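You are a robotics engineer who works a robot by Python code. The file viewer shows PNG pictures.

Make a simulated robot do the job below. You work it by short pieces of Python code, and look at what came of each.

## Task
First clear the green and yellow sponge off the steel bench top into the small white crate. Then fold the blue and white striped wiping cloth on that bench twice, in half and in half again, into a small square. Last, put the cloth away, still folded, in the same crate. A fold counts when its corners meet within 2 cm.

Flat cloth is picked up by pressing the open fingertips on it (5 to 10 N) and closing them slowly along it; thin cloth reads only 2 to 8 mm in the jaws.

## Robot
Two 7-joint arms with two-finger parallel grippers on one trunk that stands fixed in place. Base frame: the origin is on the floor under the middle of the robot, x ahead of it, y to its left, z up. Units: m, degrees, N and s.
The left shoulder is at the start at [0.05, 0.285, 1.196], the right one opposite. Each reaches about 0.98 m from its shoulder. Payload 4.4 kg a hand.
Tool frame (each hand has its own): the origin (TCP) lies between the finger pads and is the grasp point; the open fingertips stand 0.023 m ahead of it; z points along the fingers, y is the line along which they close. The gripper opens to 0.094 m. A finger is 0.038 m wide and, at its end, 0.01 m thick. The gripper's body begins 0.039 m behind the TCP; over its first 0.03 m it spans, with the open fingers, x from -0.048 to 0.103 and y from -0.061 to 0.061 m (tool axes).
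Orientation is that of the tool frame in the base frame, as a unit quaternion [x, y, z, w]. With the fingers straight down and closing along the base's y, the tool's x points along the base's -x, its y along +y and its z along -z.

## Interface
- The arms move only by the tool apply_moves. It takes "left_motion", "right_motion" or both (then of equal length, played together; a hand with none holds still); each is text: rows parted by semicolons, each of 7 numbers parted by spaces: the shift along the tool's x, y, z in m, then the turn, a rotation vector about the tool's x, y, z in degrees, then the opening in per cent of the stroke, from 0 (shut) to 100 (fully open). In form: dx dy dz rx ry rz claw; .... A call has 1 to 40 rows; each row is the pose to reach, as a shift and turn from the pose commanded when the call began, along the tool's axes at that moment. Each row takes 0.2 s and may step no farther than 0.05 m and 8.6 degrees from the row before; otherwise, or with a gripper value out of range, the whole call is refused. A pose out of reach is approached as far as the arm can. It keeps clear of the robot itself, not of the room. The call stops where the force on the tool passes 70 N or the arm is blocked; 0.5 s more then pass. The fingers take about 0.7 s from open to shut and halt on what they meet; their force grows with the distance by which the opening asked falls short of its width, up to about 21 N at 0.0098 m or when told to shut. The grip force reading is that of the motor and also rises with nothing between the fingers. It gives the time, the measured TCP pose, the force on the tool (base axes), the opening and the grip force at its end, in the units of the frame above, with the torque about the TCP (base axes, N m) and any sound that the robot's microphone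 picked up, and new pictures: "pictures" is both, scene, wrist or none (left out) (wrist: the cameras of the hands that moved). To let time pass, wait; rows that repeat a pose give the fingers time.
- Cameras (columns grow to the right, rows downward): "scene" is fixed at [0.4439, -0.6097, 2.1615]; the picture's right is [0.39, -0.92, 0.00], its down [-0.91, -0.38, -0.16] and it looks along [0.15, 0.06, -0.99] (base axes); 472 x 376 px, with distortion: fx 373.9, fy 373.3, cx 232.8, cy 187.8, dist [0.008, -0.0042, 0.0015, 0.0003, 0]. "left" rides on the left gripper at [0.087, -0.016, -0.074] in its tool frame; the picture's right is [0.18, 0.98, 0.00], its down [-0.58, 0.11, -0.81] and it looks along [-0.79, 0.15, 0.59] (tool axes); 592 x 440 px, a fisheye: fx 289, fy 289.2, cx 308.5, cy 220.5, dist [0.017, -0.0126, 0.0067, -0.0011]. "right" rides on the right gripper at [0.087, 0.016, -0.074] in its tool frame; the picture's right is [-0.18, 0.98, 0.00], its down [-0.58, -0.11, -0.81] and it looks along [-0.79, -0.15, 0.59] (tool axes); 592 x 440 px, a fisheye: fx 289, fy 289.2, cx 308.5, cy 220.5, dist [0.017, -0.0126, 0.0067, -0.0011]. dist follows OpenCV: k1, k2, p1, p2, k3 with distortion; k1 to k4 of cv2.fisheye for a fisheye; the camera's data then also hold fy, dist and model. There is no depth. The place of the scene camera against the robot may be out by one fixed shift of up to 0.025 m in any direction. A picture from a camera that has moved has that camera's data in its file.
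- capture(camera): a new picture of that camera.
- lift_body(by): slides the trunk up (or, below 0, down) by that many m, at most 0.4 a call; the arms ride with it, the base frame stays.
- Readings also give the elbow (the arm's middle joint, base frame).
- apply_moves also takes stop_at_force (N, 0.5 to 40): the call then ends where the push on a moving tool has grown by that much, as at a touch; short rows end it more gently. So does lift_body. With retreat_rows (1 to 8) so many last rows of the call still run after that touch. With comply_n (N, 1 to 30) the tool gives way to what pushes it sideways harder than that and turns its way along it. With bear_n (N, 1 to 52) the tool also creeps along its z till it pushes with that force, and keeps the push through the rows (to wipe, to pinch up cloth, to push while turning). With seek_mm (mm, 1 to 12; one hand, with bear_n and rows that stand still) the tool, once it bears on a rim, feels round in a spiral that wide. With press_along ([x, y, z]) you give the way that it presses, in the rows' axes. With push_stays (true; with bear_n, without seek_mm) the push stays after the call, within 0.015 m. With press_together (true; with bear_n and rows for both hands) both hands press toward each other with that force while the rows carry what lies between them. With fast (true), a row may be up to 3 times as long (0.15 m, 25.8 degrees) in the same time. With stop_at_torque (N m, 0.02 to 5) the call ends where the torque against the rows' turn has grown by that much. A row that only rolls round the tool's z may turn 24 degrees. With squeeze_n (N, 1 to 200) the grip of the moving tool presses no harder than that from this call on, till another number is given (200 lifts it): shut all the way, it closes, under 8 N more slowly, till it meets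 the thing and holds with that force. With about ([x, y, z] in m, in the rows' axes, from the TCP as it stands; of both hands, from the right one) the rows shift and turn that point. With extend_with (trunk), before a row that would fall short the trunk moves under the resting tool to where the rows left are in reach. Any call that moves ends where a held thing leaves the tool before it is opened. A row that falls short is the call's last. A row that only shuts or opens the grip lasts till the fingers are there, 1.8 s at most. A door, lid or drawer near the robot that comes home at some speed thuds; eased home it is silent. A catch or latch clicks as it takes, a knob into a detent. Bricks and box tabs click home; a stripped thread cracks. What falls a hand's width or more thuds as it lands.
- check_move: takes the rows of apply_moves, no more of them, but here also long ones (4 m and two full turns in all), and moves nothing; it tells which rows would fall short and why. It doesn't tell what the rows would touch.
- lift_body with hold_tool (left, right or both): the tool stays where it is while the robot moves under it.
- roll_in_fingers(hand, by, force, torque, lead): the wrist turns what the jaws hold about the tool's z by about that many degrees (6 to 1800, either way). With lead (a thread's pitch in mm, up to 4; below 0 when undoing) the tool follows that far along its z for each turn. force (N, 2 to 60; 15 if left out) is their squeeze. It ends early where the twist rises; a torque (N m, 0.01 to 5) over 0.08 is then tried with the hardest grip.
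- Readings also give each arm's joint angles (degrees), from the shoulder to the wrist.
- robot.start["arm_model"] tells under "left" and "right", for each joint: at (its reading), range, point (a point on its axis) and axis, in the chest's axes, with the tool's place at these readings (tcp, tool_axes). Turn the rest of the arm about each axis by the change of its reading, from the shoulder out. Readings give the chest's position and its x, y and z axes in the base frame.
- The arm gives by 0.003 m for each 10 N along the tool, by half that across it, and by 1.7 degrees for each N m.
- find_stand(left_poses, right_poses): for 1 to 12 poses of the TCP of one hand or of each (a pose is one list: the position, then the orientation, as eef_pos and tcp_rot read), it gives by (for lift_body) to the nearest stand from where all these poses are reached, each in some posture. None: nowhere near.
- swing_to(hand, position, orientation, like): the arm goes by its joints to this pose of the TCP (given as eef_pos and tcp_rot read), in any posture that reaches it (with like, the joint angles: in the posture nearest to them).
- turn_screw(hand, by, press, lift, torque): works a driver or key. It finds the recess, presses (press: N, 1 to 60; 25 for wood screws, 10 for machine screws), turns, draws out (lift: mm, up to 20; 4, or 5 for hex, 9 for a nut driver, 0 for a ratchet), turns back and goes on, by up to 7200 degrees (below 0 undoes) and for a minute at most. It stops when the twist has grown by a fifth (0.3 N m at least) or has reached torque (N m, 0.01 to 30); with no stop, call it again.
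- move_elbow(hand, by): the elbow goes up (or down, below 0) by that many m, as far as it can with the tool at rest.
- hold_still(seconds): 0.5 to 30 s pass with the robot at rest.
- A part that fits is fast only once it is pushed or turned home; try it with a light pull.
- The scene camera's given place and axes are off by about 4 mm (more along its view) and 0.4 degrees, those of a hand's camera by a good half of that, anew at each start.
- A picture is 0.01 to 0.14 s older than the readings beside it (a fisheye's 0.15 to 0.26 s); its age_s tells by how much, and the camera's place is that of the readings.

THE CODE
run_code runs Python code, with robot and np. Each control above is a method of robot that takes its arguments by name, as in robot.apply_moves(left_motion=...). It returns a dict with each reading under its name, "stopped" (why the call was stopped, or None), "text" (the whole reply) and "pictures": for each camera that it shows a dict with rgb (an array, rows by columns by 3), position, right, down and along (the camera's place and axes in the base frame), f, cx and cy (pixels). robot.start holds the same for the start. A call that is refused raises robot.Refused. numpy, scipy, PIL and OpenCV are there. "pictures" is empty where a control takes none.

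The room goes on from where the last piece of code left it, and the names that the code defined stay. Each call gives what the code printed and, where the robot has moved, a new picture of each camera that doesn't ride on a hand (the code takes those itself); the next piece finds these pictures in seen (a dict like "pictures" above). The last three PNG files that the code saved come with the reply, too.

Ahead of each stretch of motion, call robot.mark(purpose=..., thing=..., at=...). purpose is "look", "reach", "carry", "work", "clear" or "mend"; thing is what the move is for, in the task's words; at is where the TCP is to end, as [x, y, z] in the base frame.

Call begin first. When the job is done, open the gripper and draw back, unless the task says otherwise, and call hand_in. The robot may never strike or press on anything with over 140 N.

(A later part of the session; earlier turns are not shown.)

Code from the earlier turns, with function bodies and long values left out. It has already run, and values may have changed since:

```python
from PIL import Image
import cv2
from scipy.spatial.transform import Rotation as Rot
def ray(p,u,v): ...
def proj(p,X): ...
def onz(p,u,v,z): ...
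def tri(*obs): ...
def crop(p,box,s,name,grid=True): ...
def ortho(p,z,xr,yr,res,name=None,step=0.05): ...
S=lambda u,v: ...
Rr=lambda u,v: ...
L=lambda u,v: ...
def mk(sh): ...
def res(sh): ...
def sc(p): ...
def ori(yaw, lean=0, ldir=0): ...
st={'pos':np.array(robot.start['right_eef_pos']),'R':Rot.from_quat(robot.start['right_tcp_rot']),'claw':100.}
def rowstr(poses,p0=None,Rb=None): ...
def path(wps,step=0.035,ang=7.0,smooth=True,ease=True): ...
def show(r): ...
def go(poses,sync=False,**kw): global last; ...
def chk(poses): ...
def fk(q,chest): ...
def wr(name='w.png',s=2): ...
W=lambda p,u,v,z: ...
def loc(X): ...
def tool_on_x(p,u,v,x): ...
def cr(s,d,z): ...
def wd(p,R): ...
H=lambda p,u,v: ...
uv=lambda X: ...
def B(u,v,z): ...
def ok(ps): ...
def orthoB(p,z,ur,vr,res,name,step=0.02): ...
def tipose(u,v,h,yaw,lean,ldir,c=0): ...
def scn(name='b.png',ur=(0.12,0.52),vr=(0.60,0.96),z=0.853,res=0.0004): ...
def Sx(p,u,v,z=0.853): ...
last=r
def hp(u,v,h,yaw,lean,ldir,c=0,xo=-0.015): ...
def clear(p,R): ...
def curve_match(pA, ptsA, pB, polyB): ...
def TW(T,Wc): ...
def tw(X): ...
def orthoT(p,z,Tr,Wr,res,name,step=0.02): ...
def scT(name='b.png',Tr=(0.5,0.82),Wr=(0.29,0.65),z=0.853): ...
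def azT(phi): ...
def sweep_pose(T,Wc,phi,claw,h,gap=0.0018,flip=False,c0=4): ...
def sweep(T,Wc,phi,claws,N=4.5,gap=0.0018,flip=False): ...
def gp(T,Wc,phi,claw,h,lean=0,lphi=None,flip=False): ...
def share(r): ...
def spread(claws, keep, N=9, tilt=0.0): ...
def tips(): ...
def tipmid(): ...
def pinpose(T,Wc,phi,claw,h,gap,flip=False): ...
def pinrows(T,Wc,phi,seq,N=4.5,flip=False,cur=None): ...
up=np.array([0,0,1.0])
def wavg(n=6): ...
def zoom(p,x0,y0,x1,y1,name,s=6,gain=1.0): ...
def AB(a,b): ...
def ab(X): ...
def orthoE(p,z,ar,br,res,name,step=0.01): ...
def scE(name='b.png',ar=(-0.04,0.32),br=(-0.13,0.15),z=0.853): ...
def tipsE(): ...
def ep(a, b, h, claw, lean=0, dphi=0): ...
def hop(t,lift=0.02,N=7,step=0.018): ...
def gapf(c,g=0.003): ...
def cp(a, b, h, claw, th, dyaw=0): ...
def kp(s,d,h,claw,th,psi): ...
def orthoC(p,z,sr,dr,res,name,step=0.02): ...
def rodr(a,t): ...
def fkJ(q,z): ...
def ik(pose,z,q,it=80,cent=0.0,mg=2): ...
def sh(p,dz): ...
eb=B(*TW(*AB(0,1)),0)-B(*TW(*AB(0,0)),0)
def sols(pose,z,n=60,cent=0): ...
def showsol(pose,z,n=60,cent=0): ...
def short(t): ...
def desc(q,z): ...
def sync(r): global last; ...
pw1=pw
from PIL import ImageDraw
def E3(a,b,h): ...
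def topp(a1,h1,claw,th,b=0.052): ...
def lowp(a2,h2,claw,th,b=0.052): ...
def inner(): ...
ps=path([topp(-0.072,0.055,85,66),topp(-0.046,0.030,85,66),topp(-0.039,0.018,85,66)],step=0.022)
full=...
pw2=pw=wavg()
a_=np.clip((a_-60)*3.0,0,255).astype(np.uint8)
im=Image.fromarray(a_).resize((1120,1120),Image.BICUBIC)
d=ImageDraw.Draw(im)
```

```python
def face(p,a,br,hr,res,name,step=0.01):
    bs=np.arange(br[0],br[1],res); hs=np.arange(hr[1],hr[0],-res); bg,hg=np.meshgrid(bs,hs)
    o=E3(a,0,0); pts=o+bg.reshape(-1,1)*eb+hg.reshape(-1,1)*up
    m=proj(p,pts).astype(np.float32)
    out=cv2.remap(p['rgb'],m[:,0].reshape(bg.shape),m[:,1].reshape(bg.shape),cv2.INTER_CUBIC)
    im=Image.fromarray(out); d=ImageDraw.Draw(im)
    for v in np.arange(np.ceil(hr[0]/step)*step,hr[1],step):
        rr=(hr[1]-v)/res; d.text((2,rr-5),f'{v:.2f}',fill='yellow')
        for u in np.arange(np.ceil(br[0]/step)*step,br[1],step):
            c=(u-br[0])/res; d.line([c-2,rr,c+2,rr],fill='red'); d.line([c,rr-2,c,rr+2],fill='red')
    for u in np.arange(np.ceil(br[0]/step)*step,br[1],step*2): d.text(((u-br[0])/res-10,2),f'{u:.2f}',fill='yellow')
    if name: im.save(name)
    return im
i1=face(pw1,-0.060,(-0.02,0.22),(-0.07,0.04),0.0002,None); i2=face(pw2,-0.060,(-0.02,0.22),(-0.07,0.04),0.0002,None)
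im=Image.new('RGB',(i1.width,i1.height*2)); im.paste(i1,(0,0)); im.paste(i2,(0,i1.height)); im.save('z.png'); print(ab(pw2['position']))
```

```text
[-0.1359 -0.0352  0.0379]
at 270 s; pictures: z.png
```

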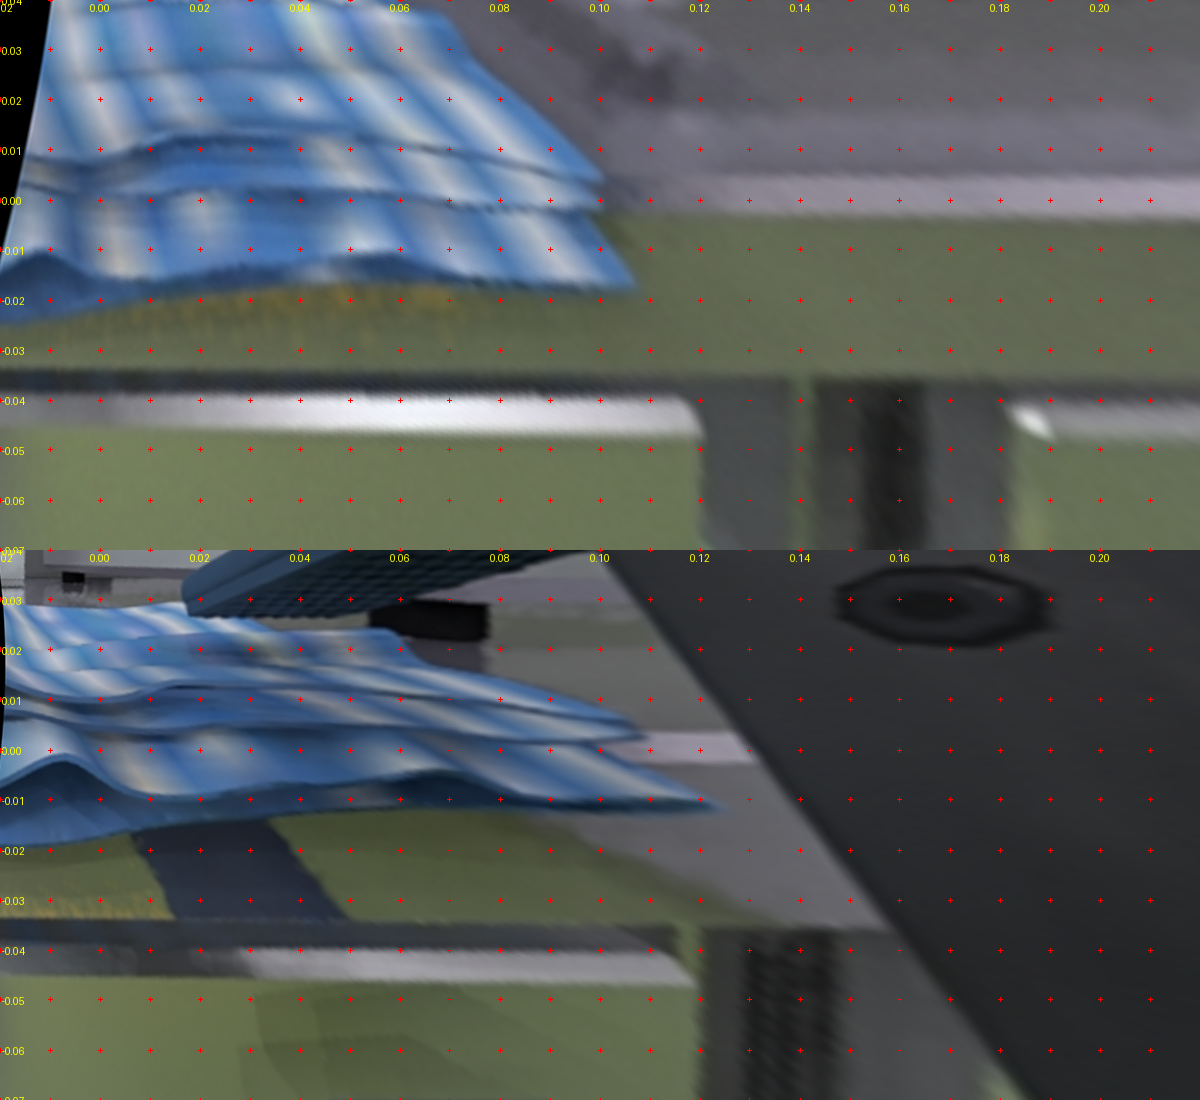

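```python
robot.mark(purpose='work',thing='folded wiping cloth',at=list(map(float,topp(-0.056,0.003,85,83)[0])))
p1=topp(-0.039,0.005,85,67)
go(path([p1],step=0.008)); inner()
ths=[67,67,68.5,71,74,77,80,82]; a1s=[-0.039,-0.039,-0.0405,-0.0435,-0.047,-0.0505,-0.054,-0.056]
ps=[topp(a,0.005,85,t) for a,t in zip(a1s,ths)]
pa=st['R'].inv().apply([0,0,-1.0])
if ok(ps):
    r=go(ps,bear_n=3,press_along=list(map(float,pa)),sync=True); inner()
pw3=wr('w.png'); face(pw3,-0.060,(-0.02,0.2),(-0.07,0.04),0.0002,'z.png'); scE('b.png',(-0.14,0.15),(-0.15,0.2));
```

```text
t 270.7 stopped None pos [0.1135, -0.7399, 0.829] F [-0.2, -0.5, 0.2] M [-0.03, 0.02, 0.0] w 0.0794 g 0.1
 q [27.6, 117.3, -114.3, 122.8, 128.8, 67.8, 78.7] elbow [-0.0389, -0.6648, 1.2902] chest [0.0008, -0.0006, 1.1361]
  top [-0.0378  0.0529  0.0057] low [-0.0685  0.053  -0.0675] th 67.2
t 272.7 stopped None pos [0.1069, -0.7325, 0.8177] F [-0.7, -0.6, -0.3] M [-0.01, 0.01, -0.02] w 0.0798 g 0.2
 q [31.4, 109.1, -122.4, 119.0, 125.5, 89.1, 79.3] elbow [-0.0218, -0.6882, 1.2362] chest [0.0008, -0.0005, 1.1361]
 synced; err 0.0022

  top [-0.0561  0.0522  0.0031] low [-0.0667  0.0522 -0.0759] th 82.3
at 273 s; pictures: scene, w.png, z.png, b.png
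```

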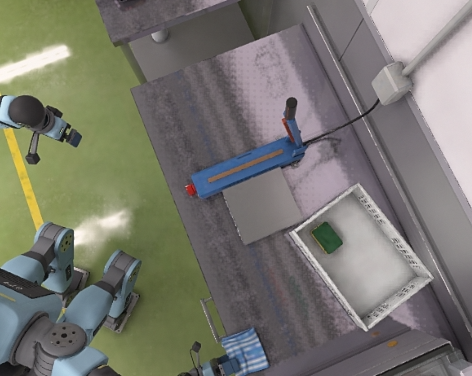

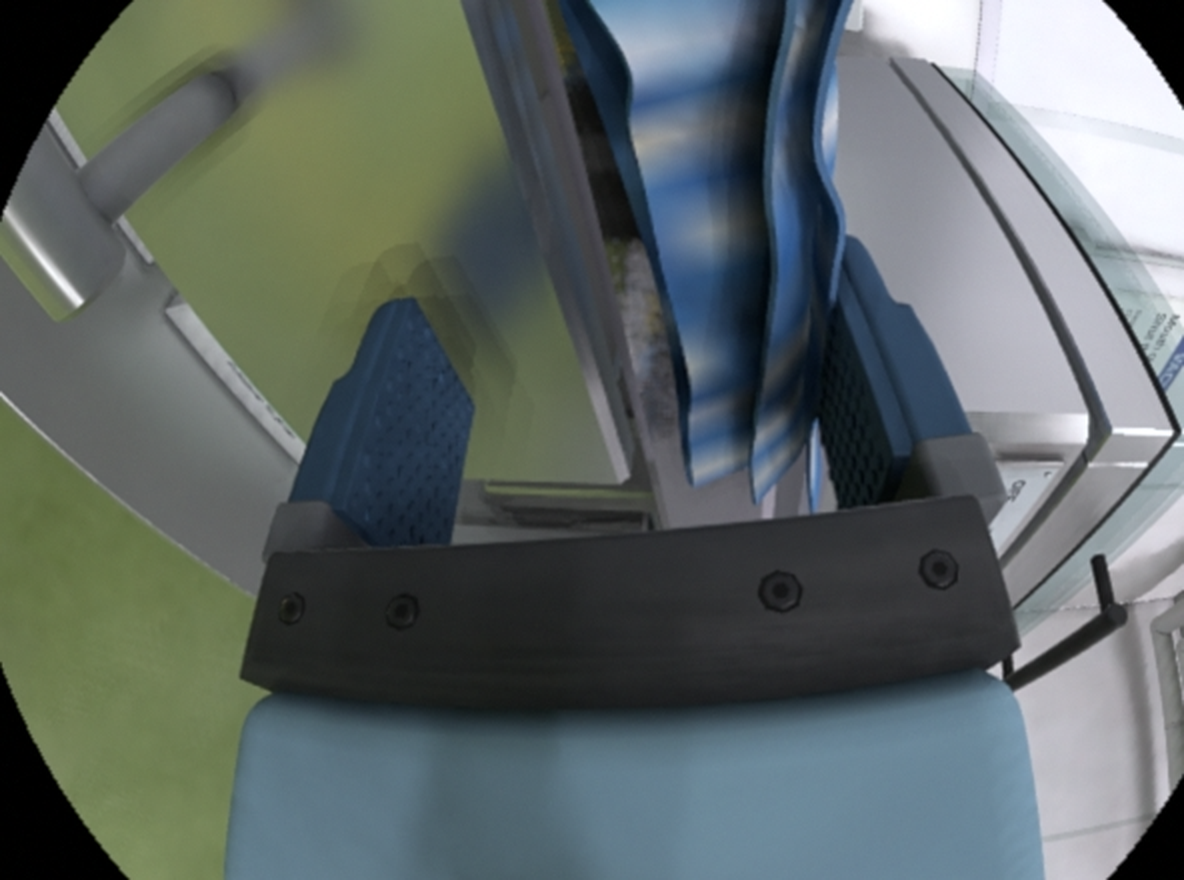

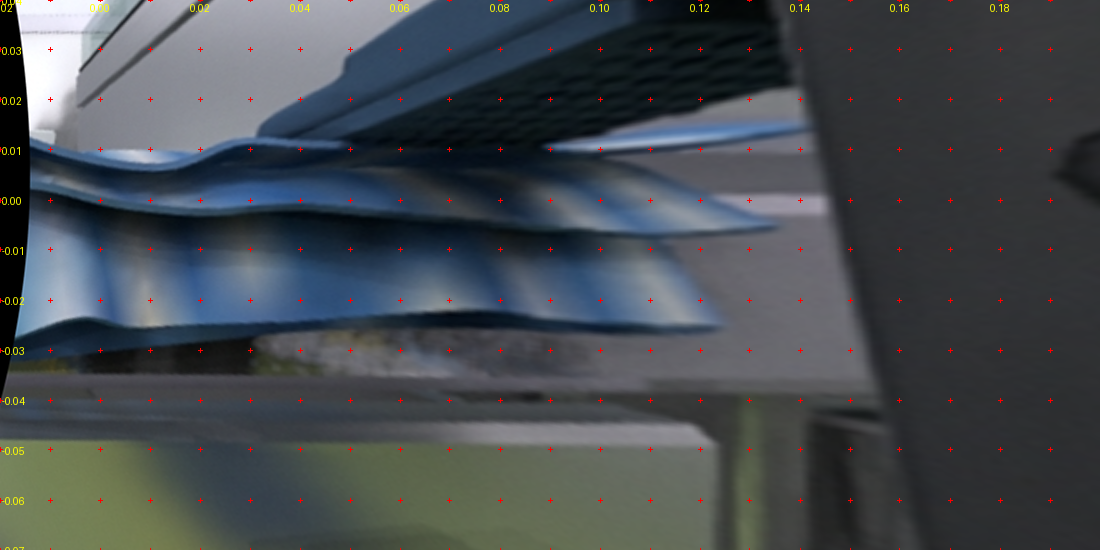

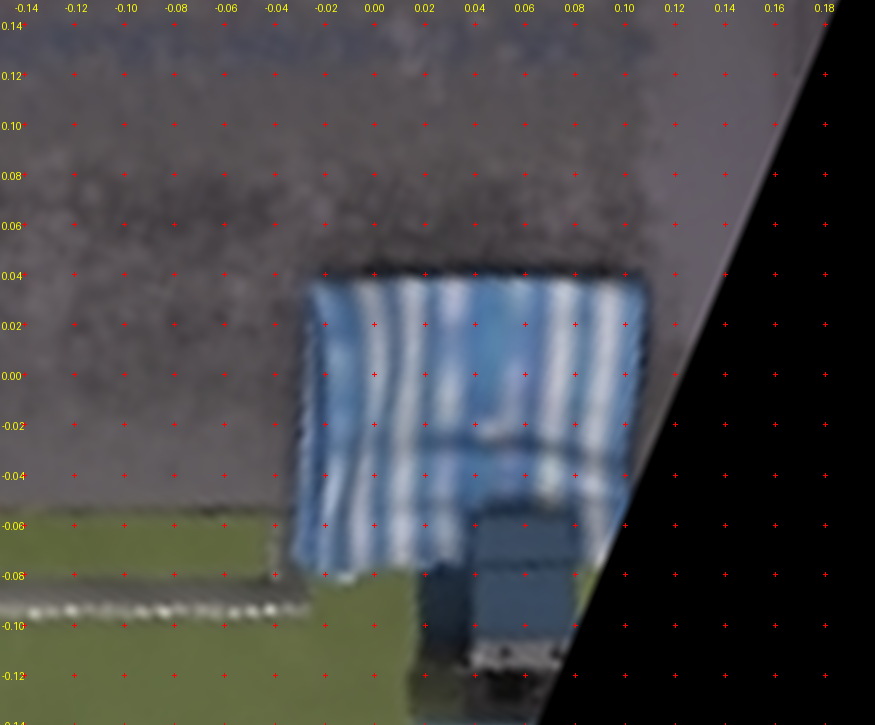

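```python
ps=[lowp(-0.0662,-0.066,74,83),lowp(-0.0655,-0.052,59,84),lowp(-0.0648,-0.038,44,85),lowp(-0.0642,-0.027,33,85),
    lowp(-0.0660,-0.0215,29,85),lowp(-0.0705,-0.016,29,85),lowp(-0.074,-0.0105,29,85),lowp(-0.0745,-0.006,29,85),
    lowp(-0.072,-0.0035,29,85),lowp(-0.067,-0.003,29,85),lowp(-0.0635,-0.003,29,85)]
robot.mark(purpose='reach',thing='folded wiping cloth',at=list(map(float,ps[-1][0])))
if ok(ps):
    r=go(ps); inner()
pw4=wr('w.png'); face(pw4,-0.060,(-0.02,0.2),(-0.05,0.05),0.0002,'z.png'); scE('b.png',(-0.14,0.15),(-0.15,0.2));
```

```text
t 275.6 stopped None pos [0.1079, -0.7322, 0.8625] F [0.0, -0.2, -0.3] M [0.05, 0.0, 0.0] w 0.0277 g 0.0
 q [30.5, 115.3, -119.6, 123.1, 123.6, 88.6, 78.9] elbow [-0.0458, -0.6743, 1.2705] chest [0.0008, -0.0006, 1.1361]
  top [-0.0596  0.0514  0.0234] low [-0.062   0.0513 -0.0042] th 85.2
at 276 s; pictures: scene, w.png, z.png, b.png
```

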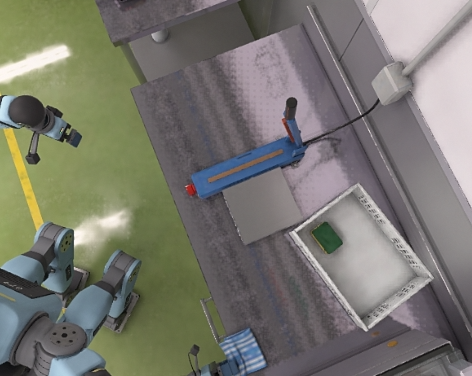

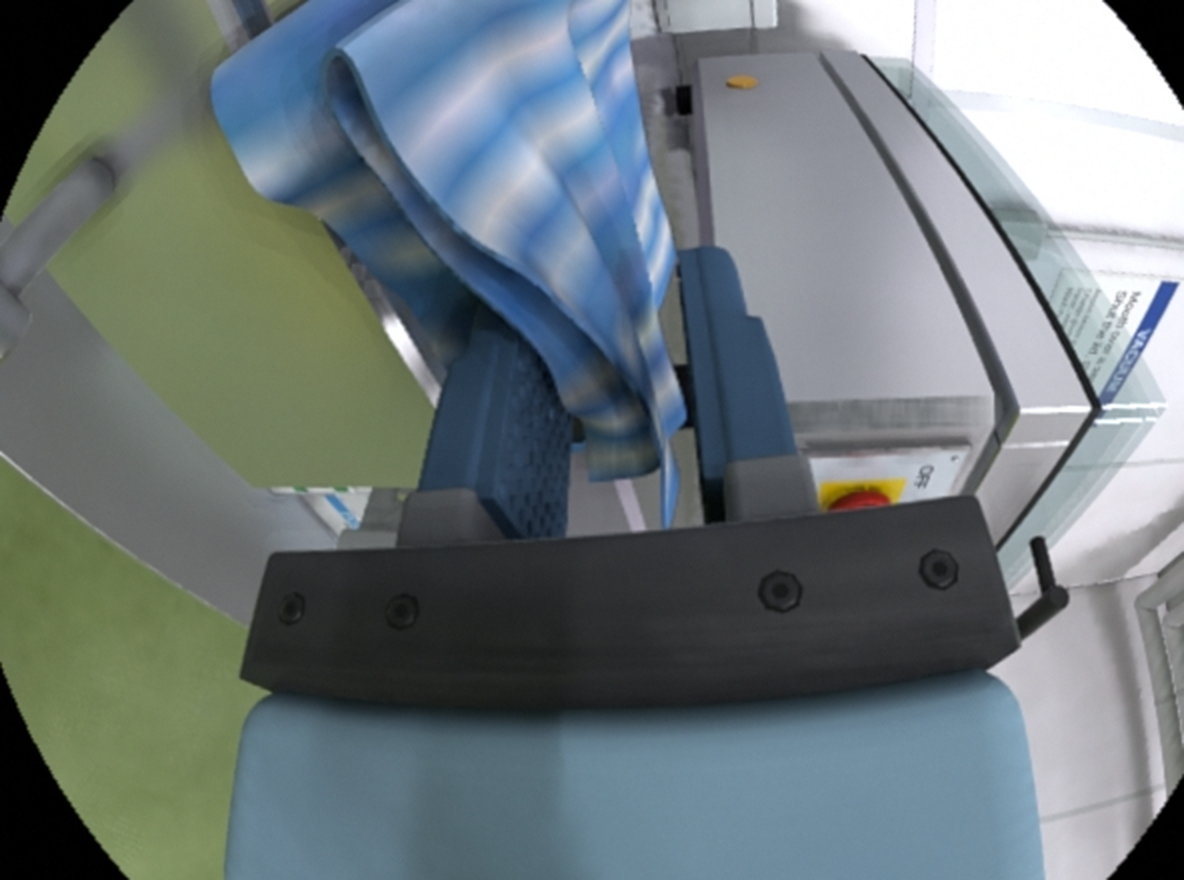

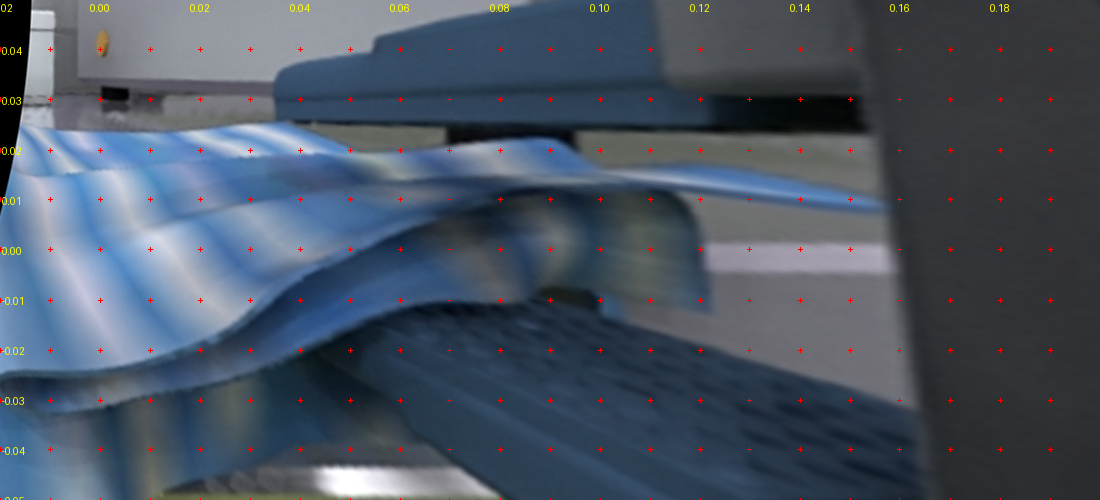

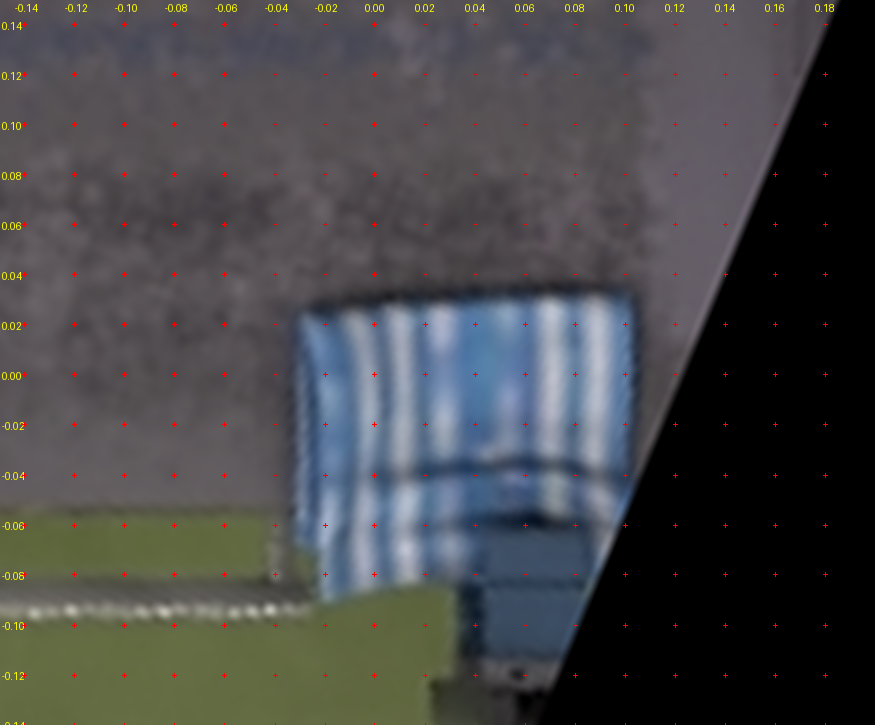

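```python
pw4=wavg()
a_=pw4['rgb'][60:280,140:380].astype(float); a_=(np.clip(a_/200,0,1)**0.6*255).astype(np.uint8)
Image.fromarray(a_).resize((1440,1320),Image.BICUBIC).save('z.png'); print(ab(pw4['position']))
```

```text
[-0.157  -0.0339  0.0353]
at 276 s; pictures: z.png
```

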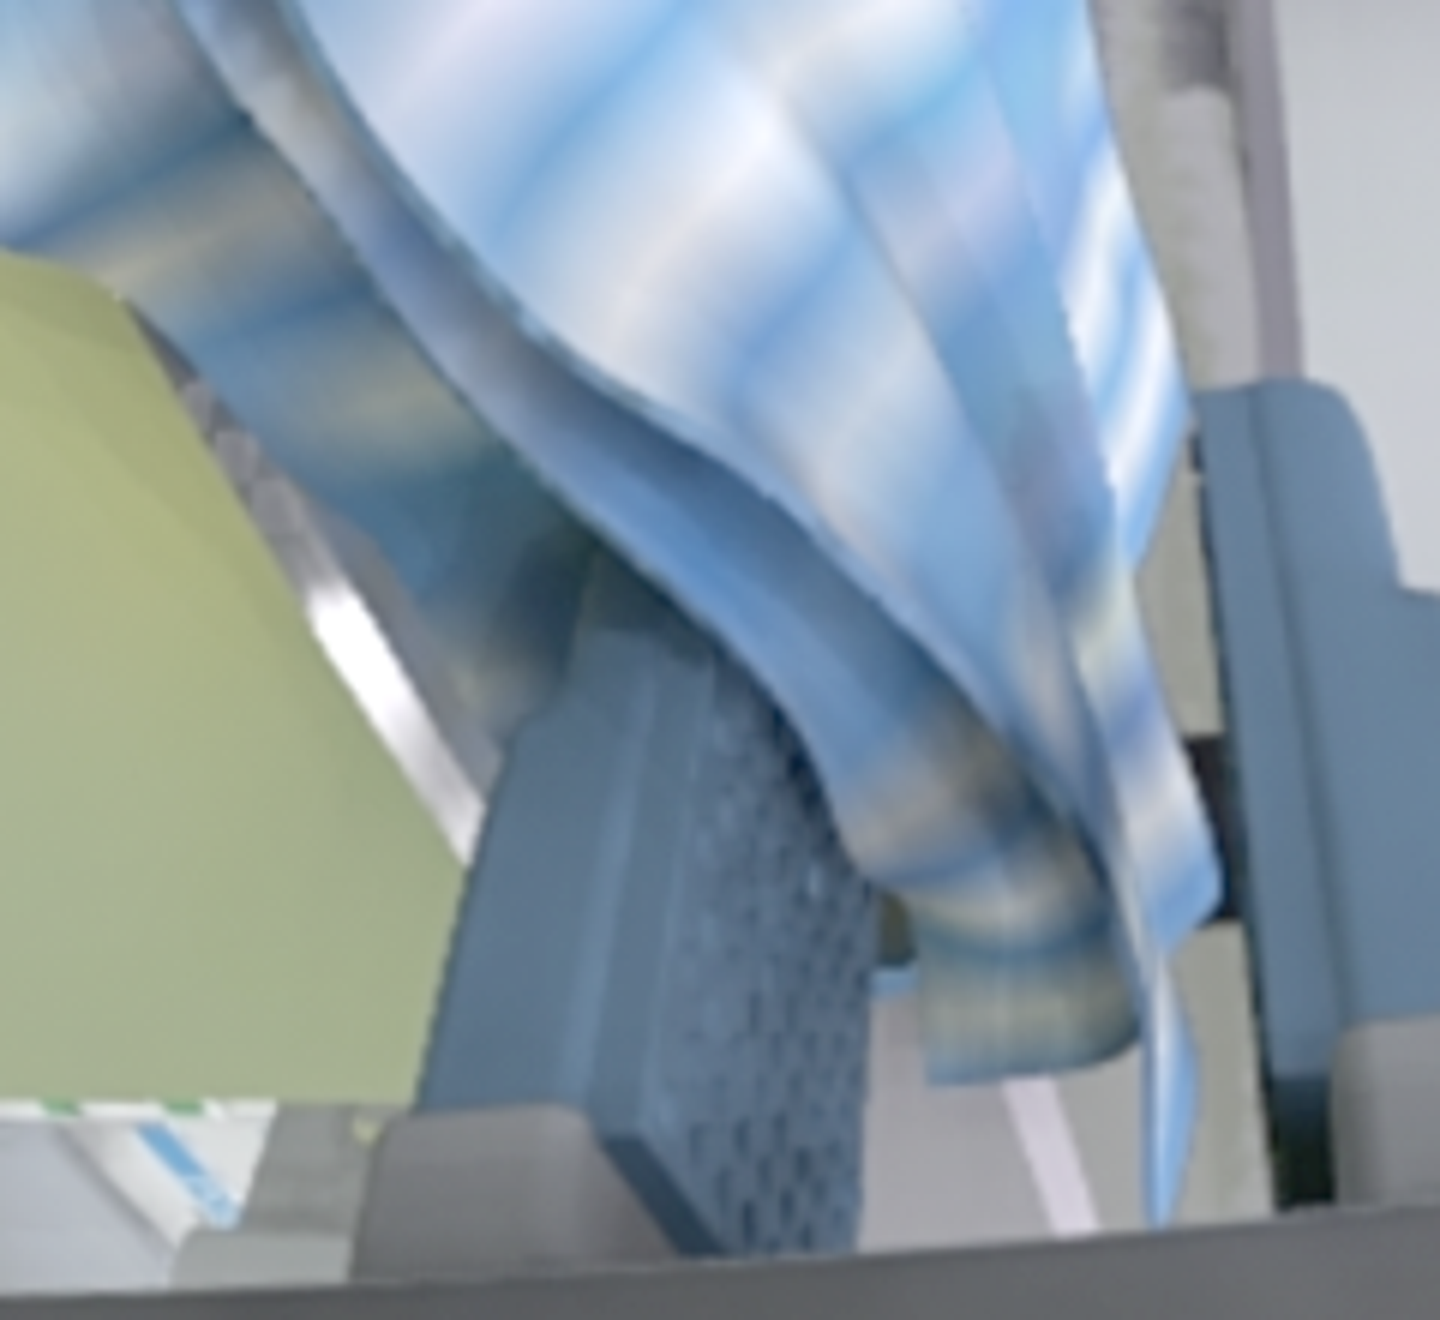

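```python
robot.mark(purpose='mend',thing='folded wiping cloth',at=list(map(float,topp(-0.035,0.003,70,62)[0])))
def tp2(a1,h1,cl_geo,th,cl_cmd):
    p=topp(a1,h1,cl_geo,th); return (p[0],p[1],cl_cmd)
ps=[tp2(-0.0575,0.016,29.5,77.5,29),tp2(-0.0545,0.009,29.5,70,29),tp2(-0.0515,0.0055,29.5,62.5,35),
    tp2(-0.0515,0.0055,35,62,44),tp2(-0.0515,0.0055,44,62,53),tp2(-0.0515,0.0055,53,62,62),tp2(-0.0515,0.0055,62,62,70),tp2(-0.0515,0.0055,70,62,70)]
if ok(ps):
    r=go(ps,sync=True); inner()
    h1=ab(st['pos']+st['R'].apply([0,last['right_width']/2,0.023]))
    a0=h1[0]; hh=min(h1[2],0.005)
    ps=[topp(a0+x,hh,70,62) for x in [0,0,0.002,0.006,0.010,0.0135,0.0152]]
    r=go(ps,bear_n=3,press_along=list(map(float,st['R'].inv().apply([0,0,-1.0]))),sync=True); inner()
pw5=wr('w.png'); face(pw5,-0.060,(-0.02,0.2),(-0.06,0.04),0.0002,'z.png'); scE('b.png',(-0.14,0.15),(-0.15,0.2)); print(ab(pw5['position']))
```

```text
t 277.5 stopped None pos [0.1059, -0.7312, 0.8373] F [0.7, 0.2, 0.5] M [-0.01, -0.03, -0.02] w 0.0659 g 0.0
 q [23.7, 120.1, -111.4, 125.2, 129.5, 62.6, 79.8] elbow [-0.034, -0.6557, 1.3085] chest [0.0008, -0.0006, 1.1361]
 synced; err 0.0016

  top [-0.05    0.0523  0.0045] low [-0.0812  0.0519 -0.0536] th 61.8
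t 279.2 stopped None pos [0.1177, -0.742, 0.8343] F [0.0, 0.5, 2.1] M [-0.06, -0.09, 0.01] w 0.066 g 0.9
 q [24.0, 119.4, -110.0, 123.5, 130.1, 61.5, 79.5] elbow [-0.0351, -0.6604, 1.308] chest [0.0008, -0.0003, 1.1361]
 synced; err 0.0033

  top [-0.0342  0.0511  0.0019] low [-0.0647  0.0515 -0.0566] th 62.4
[-0.1289 -0.0347  0.0319]
at 279 s; pictures: scene, w.png, z.png, b.png
```

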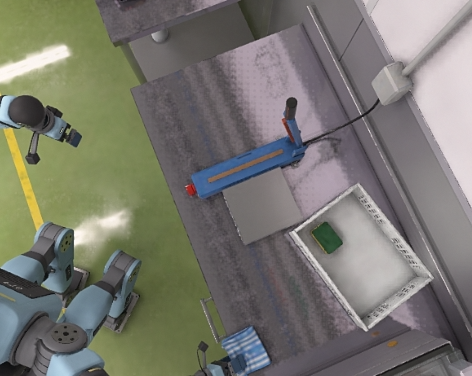

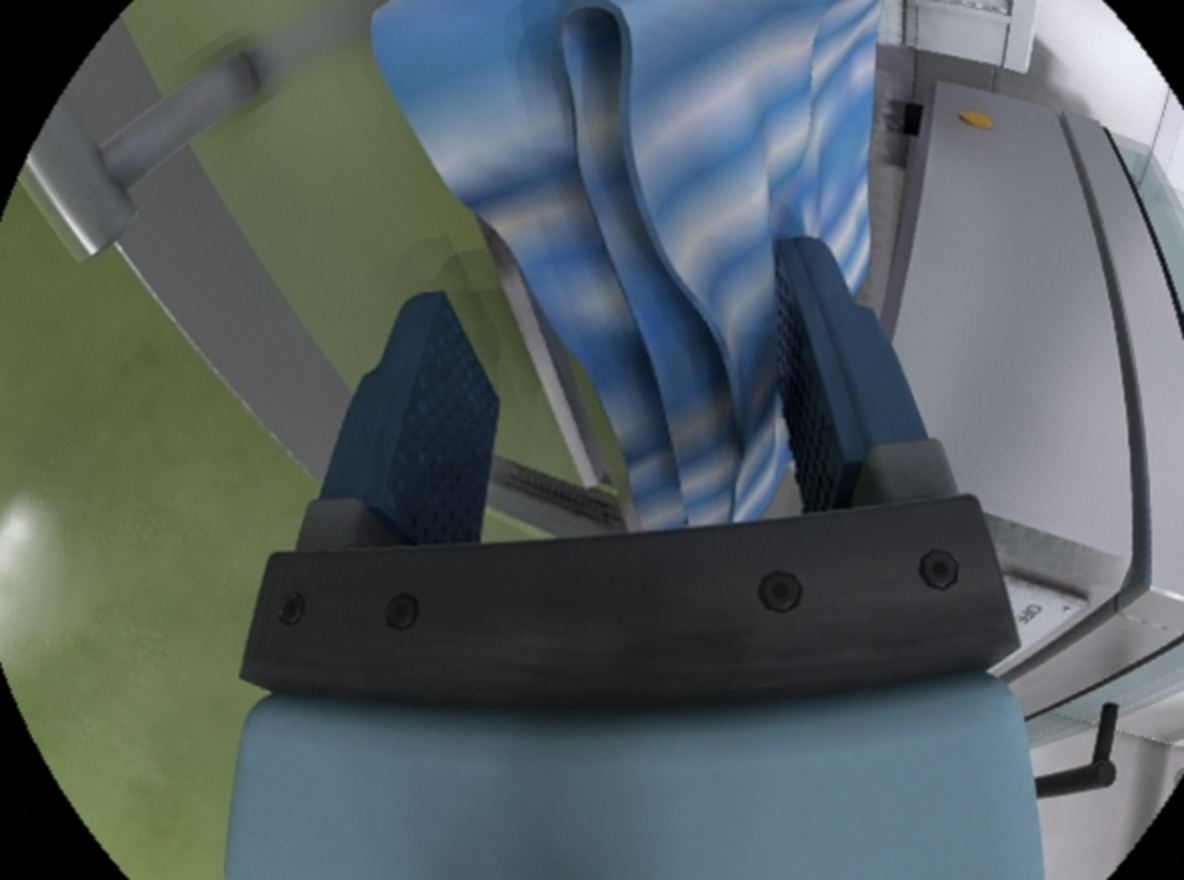

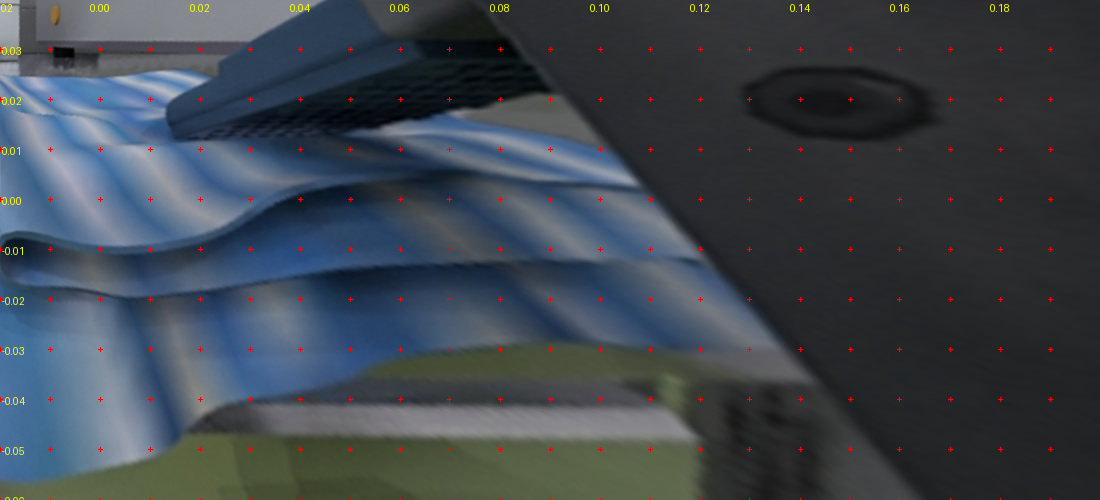

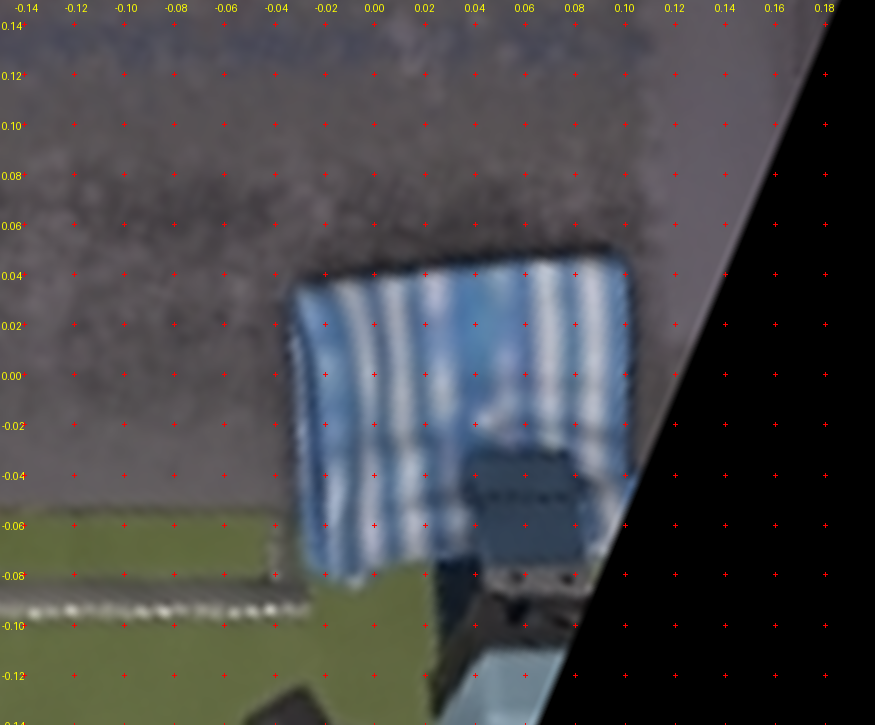

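```python
def yawed(p,deg,c):
    Rz=Rot.from_euler('z',deg,degrees=True); return (c+Rz.apply(p[0]-c),Rz*p[1],p[2])
c0=st['pos']+st['R'].apply([0,last['right_width']/2,0.023]); cur=(st['pos'].copy(),st['R'],70)
psA=[yawed(cur,-2.0,c0),yawed(cur,-4.5,c0)]
psB=[yawed(topp(-0.0338,0.010,70,62),-4,c0),yawed(topp(-0.0342,0.022,70,63),-2,c0),lowp(-0.0655,-0.031,70,69),lowp(-0.065,-0.031,67,77),lowp(-0.0645,-0.030,62,85),lowp(-0.064,-0.027,55,93),lowp(-0.0638,-0.022,47,99),
     lowp(-0.0636,-0.015,39,100),lowp(-0.0636,-0.009,32,100),lowp(-0.0636,-0.0055,30,100)]
if ok(psA+psB):
    r=go(psA,bear_n=3,press_along=list(map(float,st['R'].inv().apply([0,0,-1.0]))),sync=True); inner()
    robot.mark(purpose='reach',thing='folded wiping cloth',at=list(map(float,psB[-1][0])))
    r=go(psB); inner()
pw6=wr('w.png'); face(pw6,-0.060,(-0.02,0.2),(-0.06,0.04),0.0002,'z.png'); scE('b.png',(-0.14,0.15),(-0.15,0.2)); print(ab(pw6['position']))
```

```text
t 280.1 stopped None pos [0.1169, -0.7412, 0.8352] F [0.6, 0.8, 3.4] M [-0.11, -0.06, 0.04] w 0.0661 g 1.6
 q [24.5, 119.1, -109.2, 124.8, 136.0, 62.6, 77.3] elbow [-0.0315, -0.6595, 1.3034] chest [0.0008, -0.0002, 1.1361]
 synced; err 0.0032

  top [-0.0355  0.0539  0.0029] low [-0.0658  0.0518 -0.0557] th 62.5
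t 283.0 stopped None pos [0.1053, -0.7279, 0.8538] F [-0.6, -1.1, -0.4] M [-0.02, 0.03, 0.01] w 0.0278 g 0.2
 q [34.3, 107.3, -125.4, 118.1, 122.3, 107.3, 77.9] elbow [-0.0237, -0.6912, 1.2194] chest [0.0008, -0.0005, 1.1361]
  top [-0.0682  0.0501  0.0203] low [-0.0636  0.0503 -0.0071] th 99.6
[-0.1632 -0.0354  0.0071]
at 283 s; pictures: scene, w.png, z.png, b.png
```

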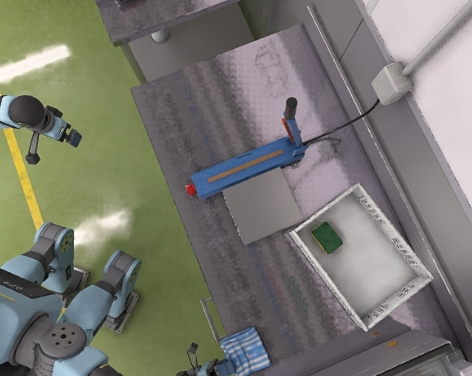

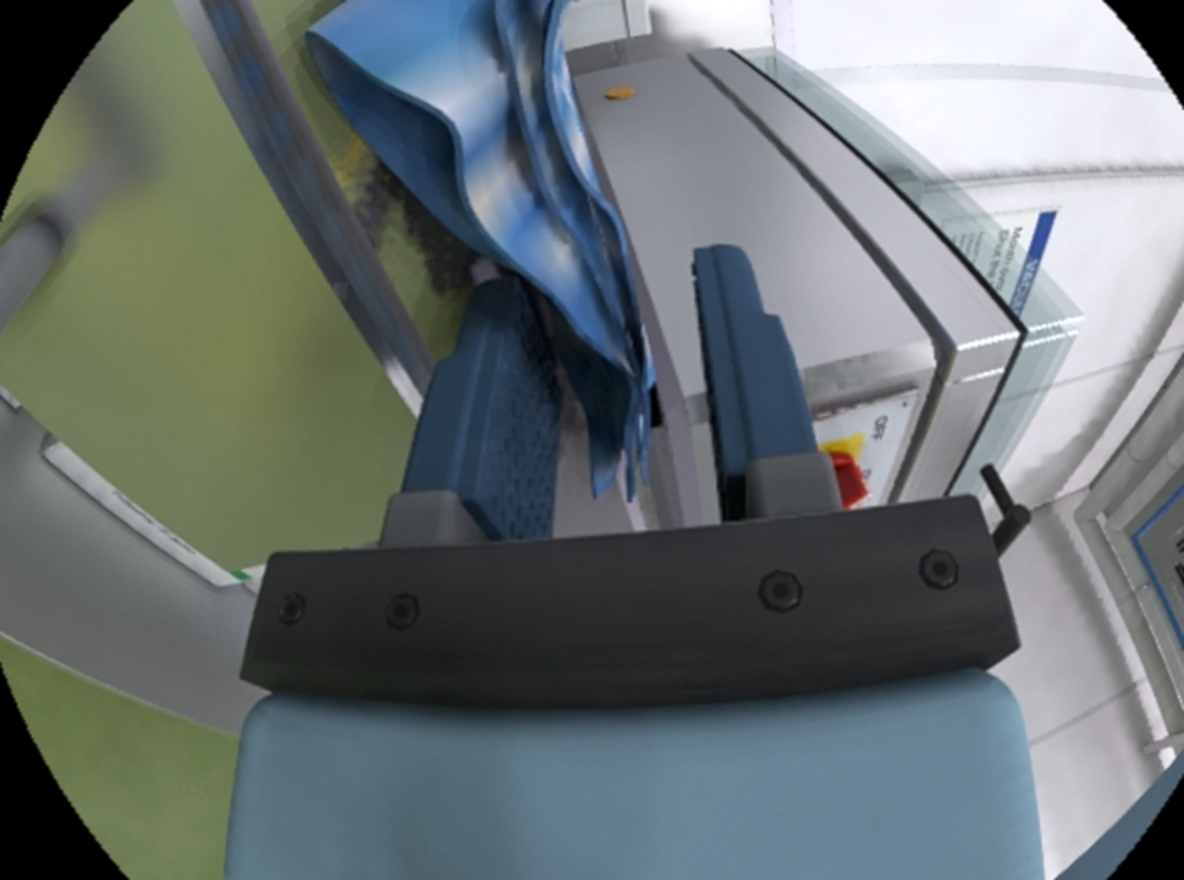

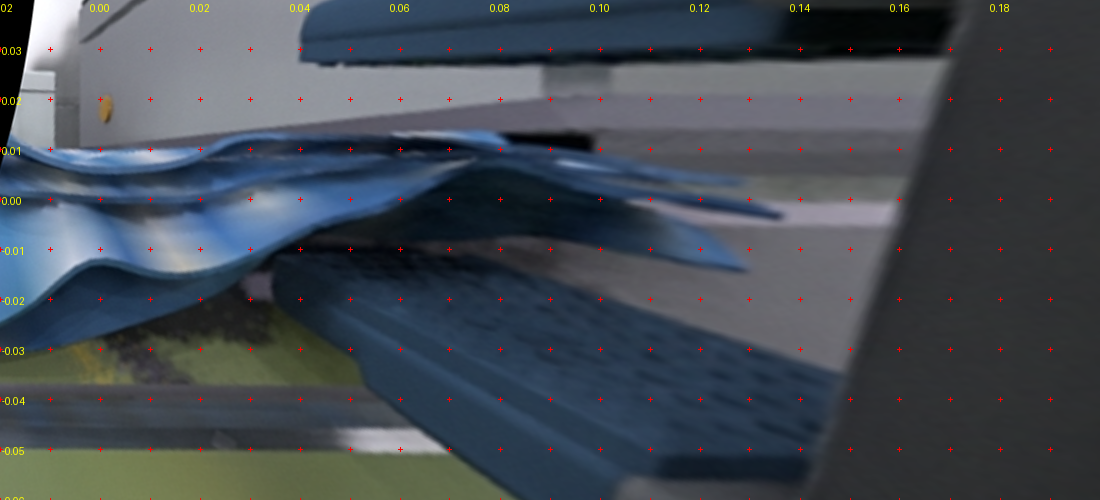

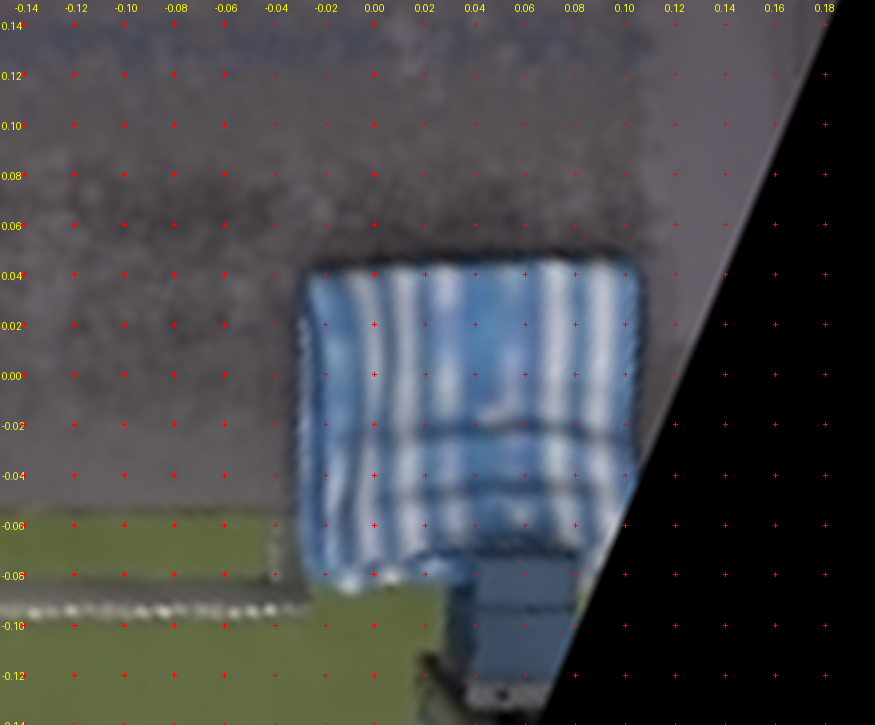

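```python
pw6=wavg()
a_=pw6['rgb'][80:270,200:380].astype(float); a_=(np.clip(a_/180,0,1)**0.55*255).astype(np.uint8)
im=Image.fromarray(a_).resize((1260,1330),Image.BICUBIC); d=ImageDraw.Draw(im)
Rm_=Rot.from_quat(last['right_tcp_rot']); p_=np.array(last['right_eef_pos']); w=last['right_width']
for x in (0.019,-0.019):
  for dep in (0,0.01,0.02):
    X,Y=(proj(pw6,np.array([p_+Rm_.apply([x,-w/2,0.023-dep])]))[0]+.5-[200,80])*7
    d.ellipse([X-3,Y-3,X+3,Y+3],fill='red')
im.save('z.png')
```

```text
at 283 s; pictures: z.png
```

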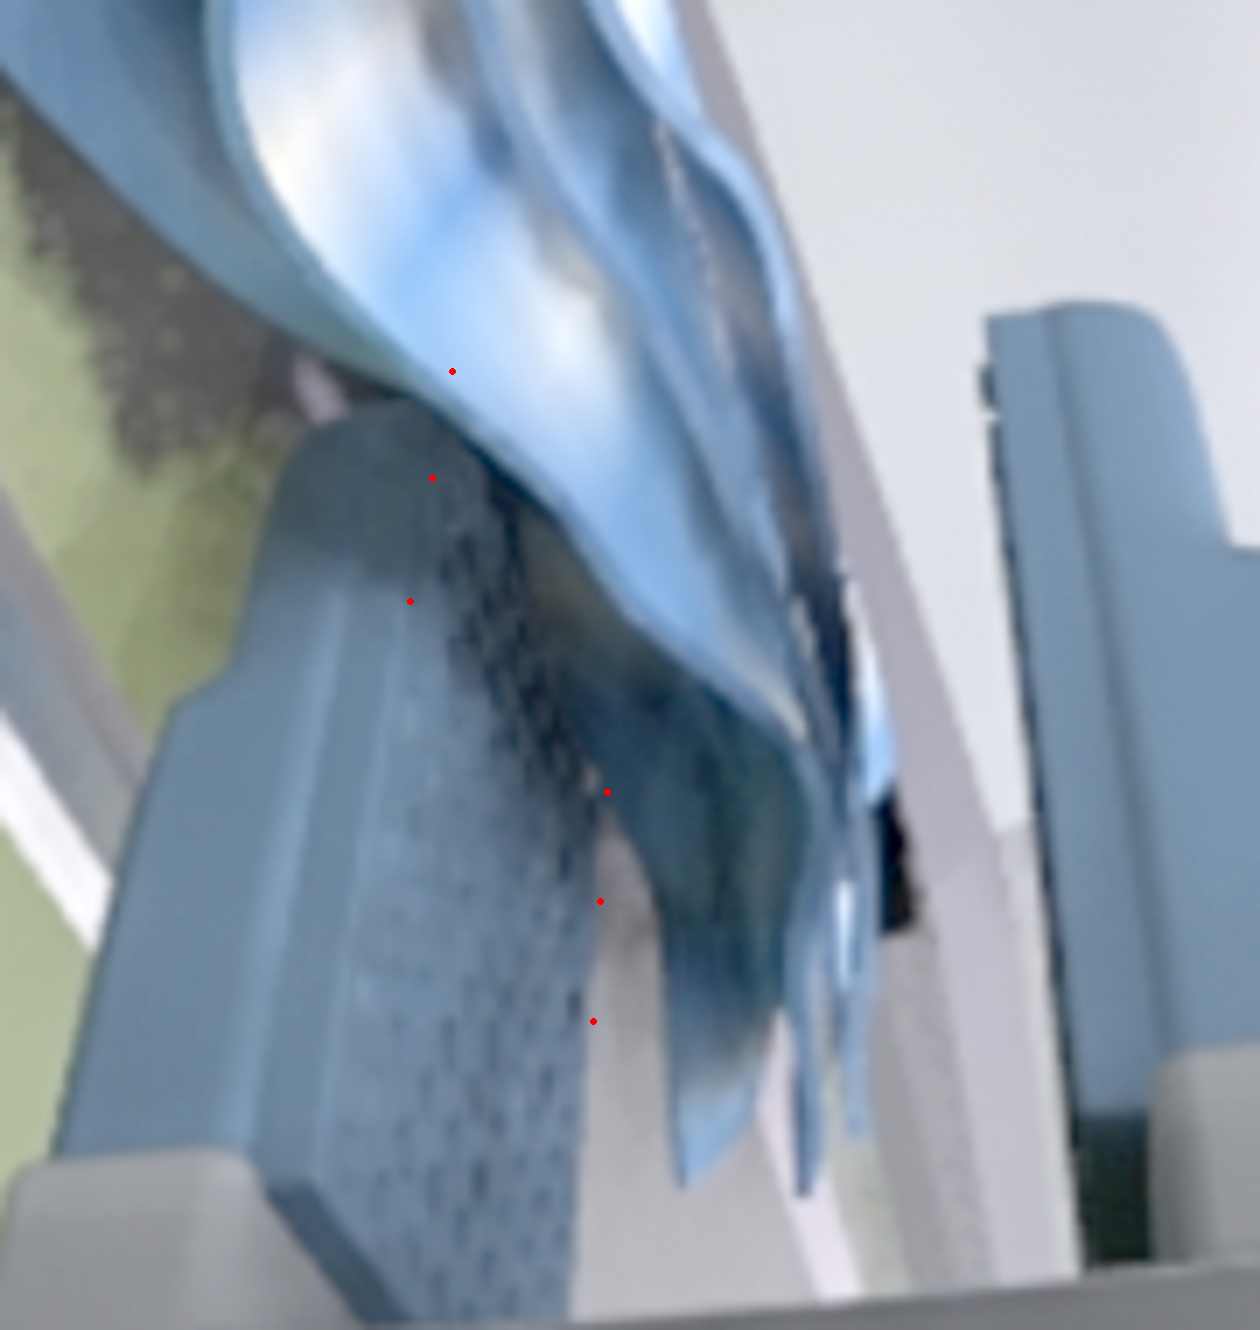

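```python
def lp2(a2,h2,cl_geo,th,cl_cmd):
    p=lowp(a2,h2,cl_geo,th); return (p[0],p[1],cl_cmd)
ps=[lp2(-0.0630,-0.004,28,94,22),lp2(-0.0623,-0.002,22,88.5,15),lp2(-0.0622,-0.0012,15,88,8),lp2(-0.0622,-0.001,8,88,0),lp2(-0.0622,-0.001,4,88,0),lp2(-0.0622,-0.001,4,88,0),lp2(-0.0622,-0.001,4,88,0)]
robot.mark(purpose='reach',thing='folded wiping cloth',at=list(map(float,ps[-1][0])))
if ok(ps):
    r=go(ps); inner()
pw7=wr('w.png'); scE('b.png',(-0.14,0.15),(-0.15,0.2))
a_=wavg()['rgb'][40:270,200:400].astype(float); a_=(np.clip(a_/180,0,1)**0.6*255).astype(np.uint8)
Image.fromarray(a_).resize((1000,1150),Image.BICUBIC).save('z.png')
```

```text
t 284.6 stopped None pos [0.1067, -0.7312, 0.8504] F [-0.2, 0.2, 0.0] M [-0.02, -0.05, -0.01] w 0.0097 g 21.2
 q [31.4, 112.1, -121.3, 121.3, 123.6, 93.2, 78.6] elbow [-0.0332, -0.6805, 1.2508] chest [0.0008, -0.0005, 1.1361]
  top [-0.062   0.0515  0.0034] low [-0.0624  0.0515 -0.0063] th 87.8
at 285 s; pictures: scene, w.png, b.png, z.png
```

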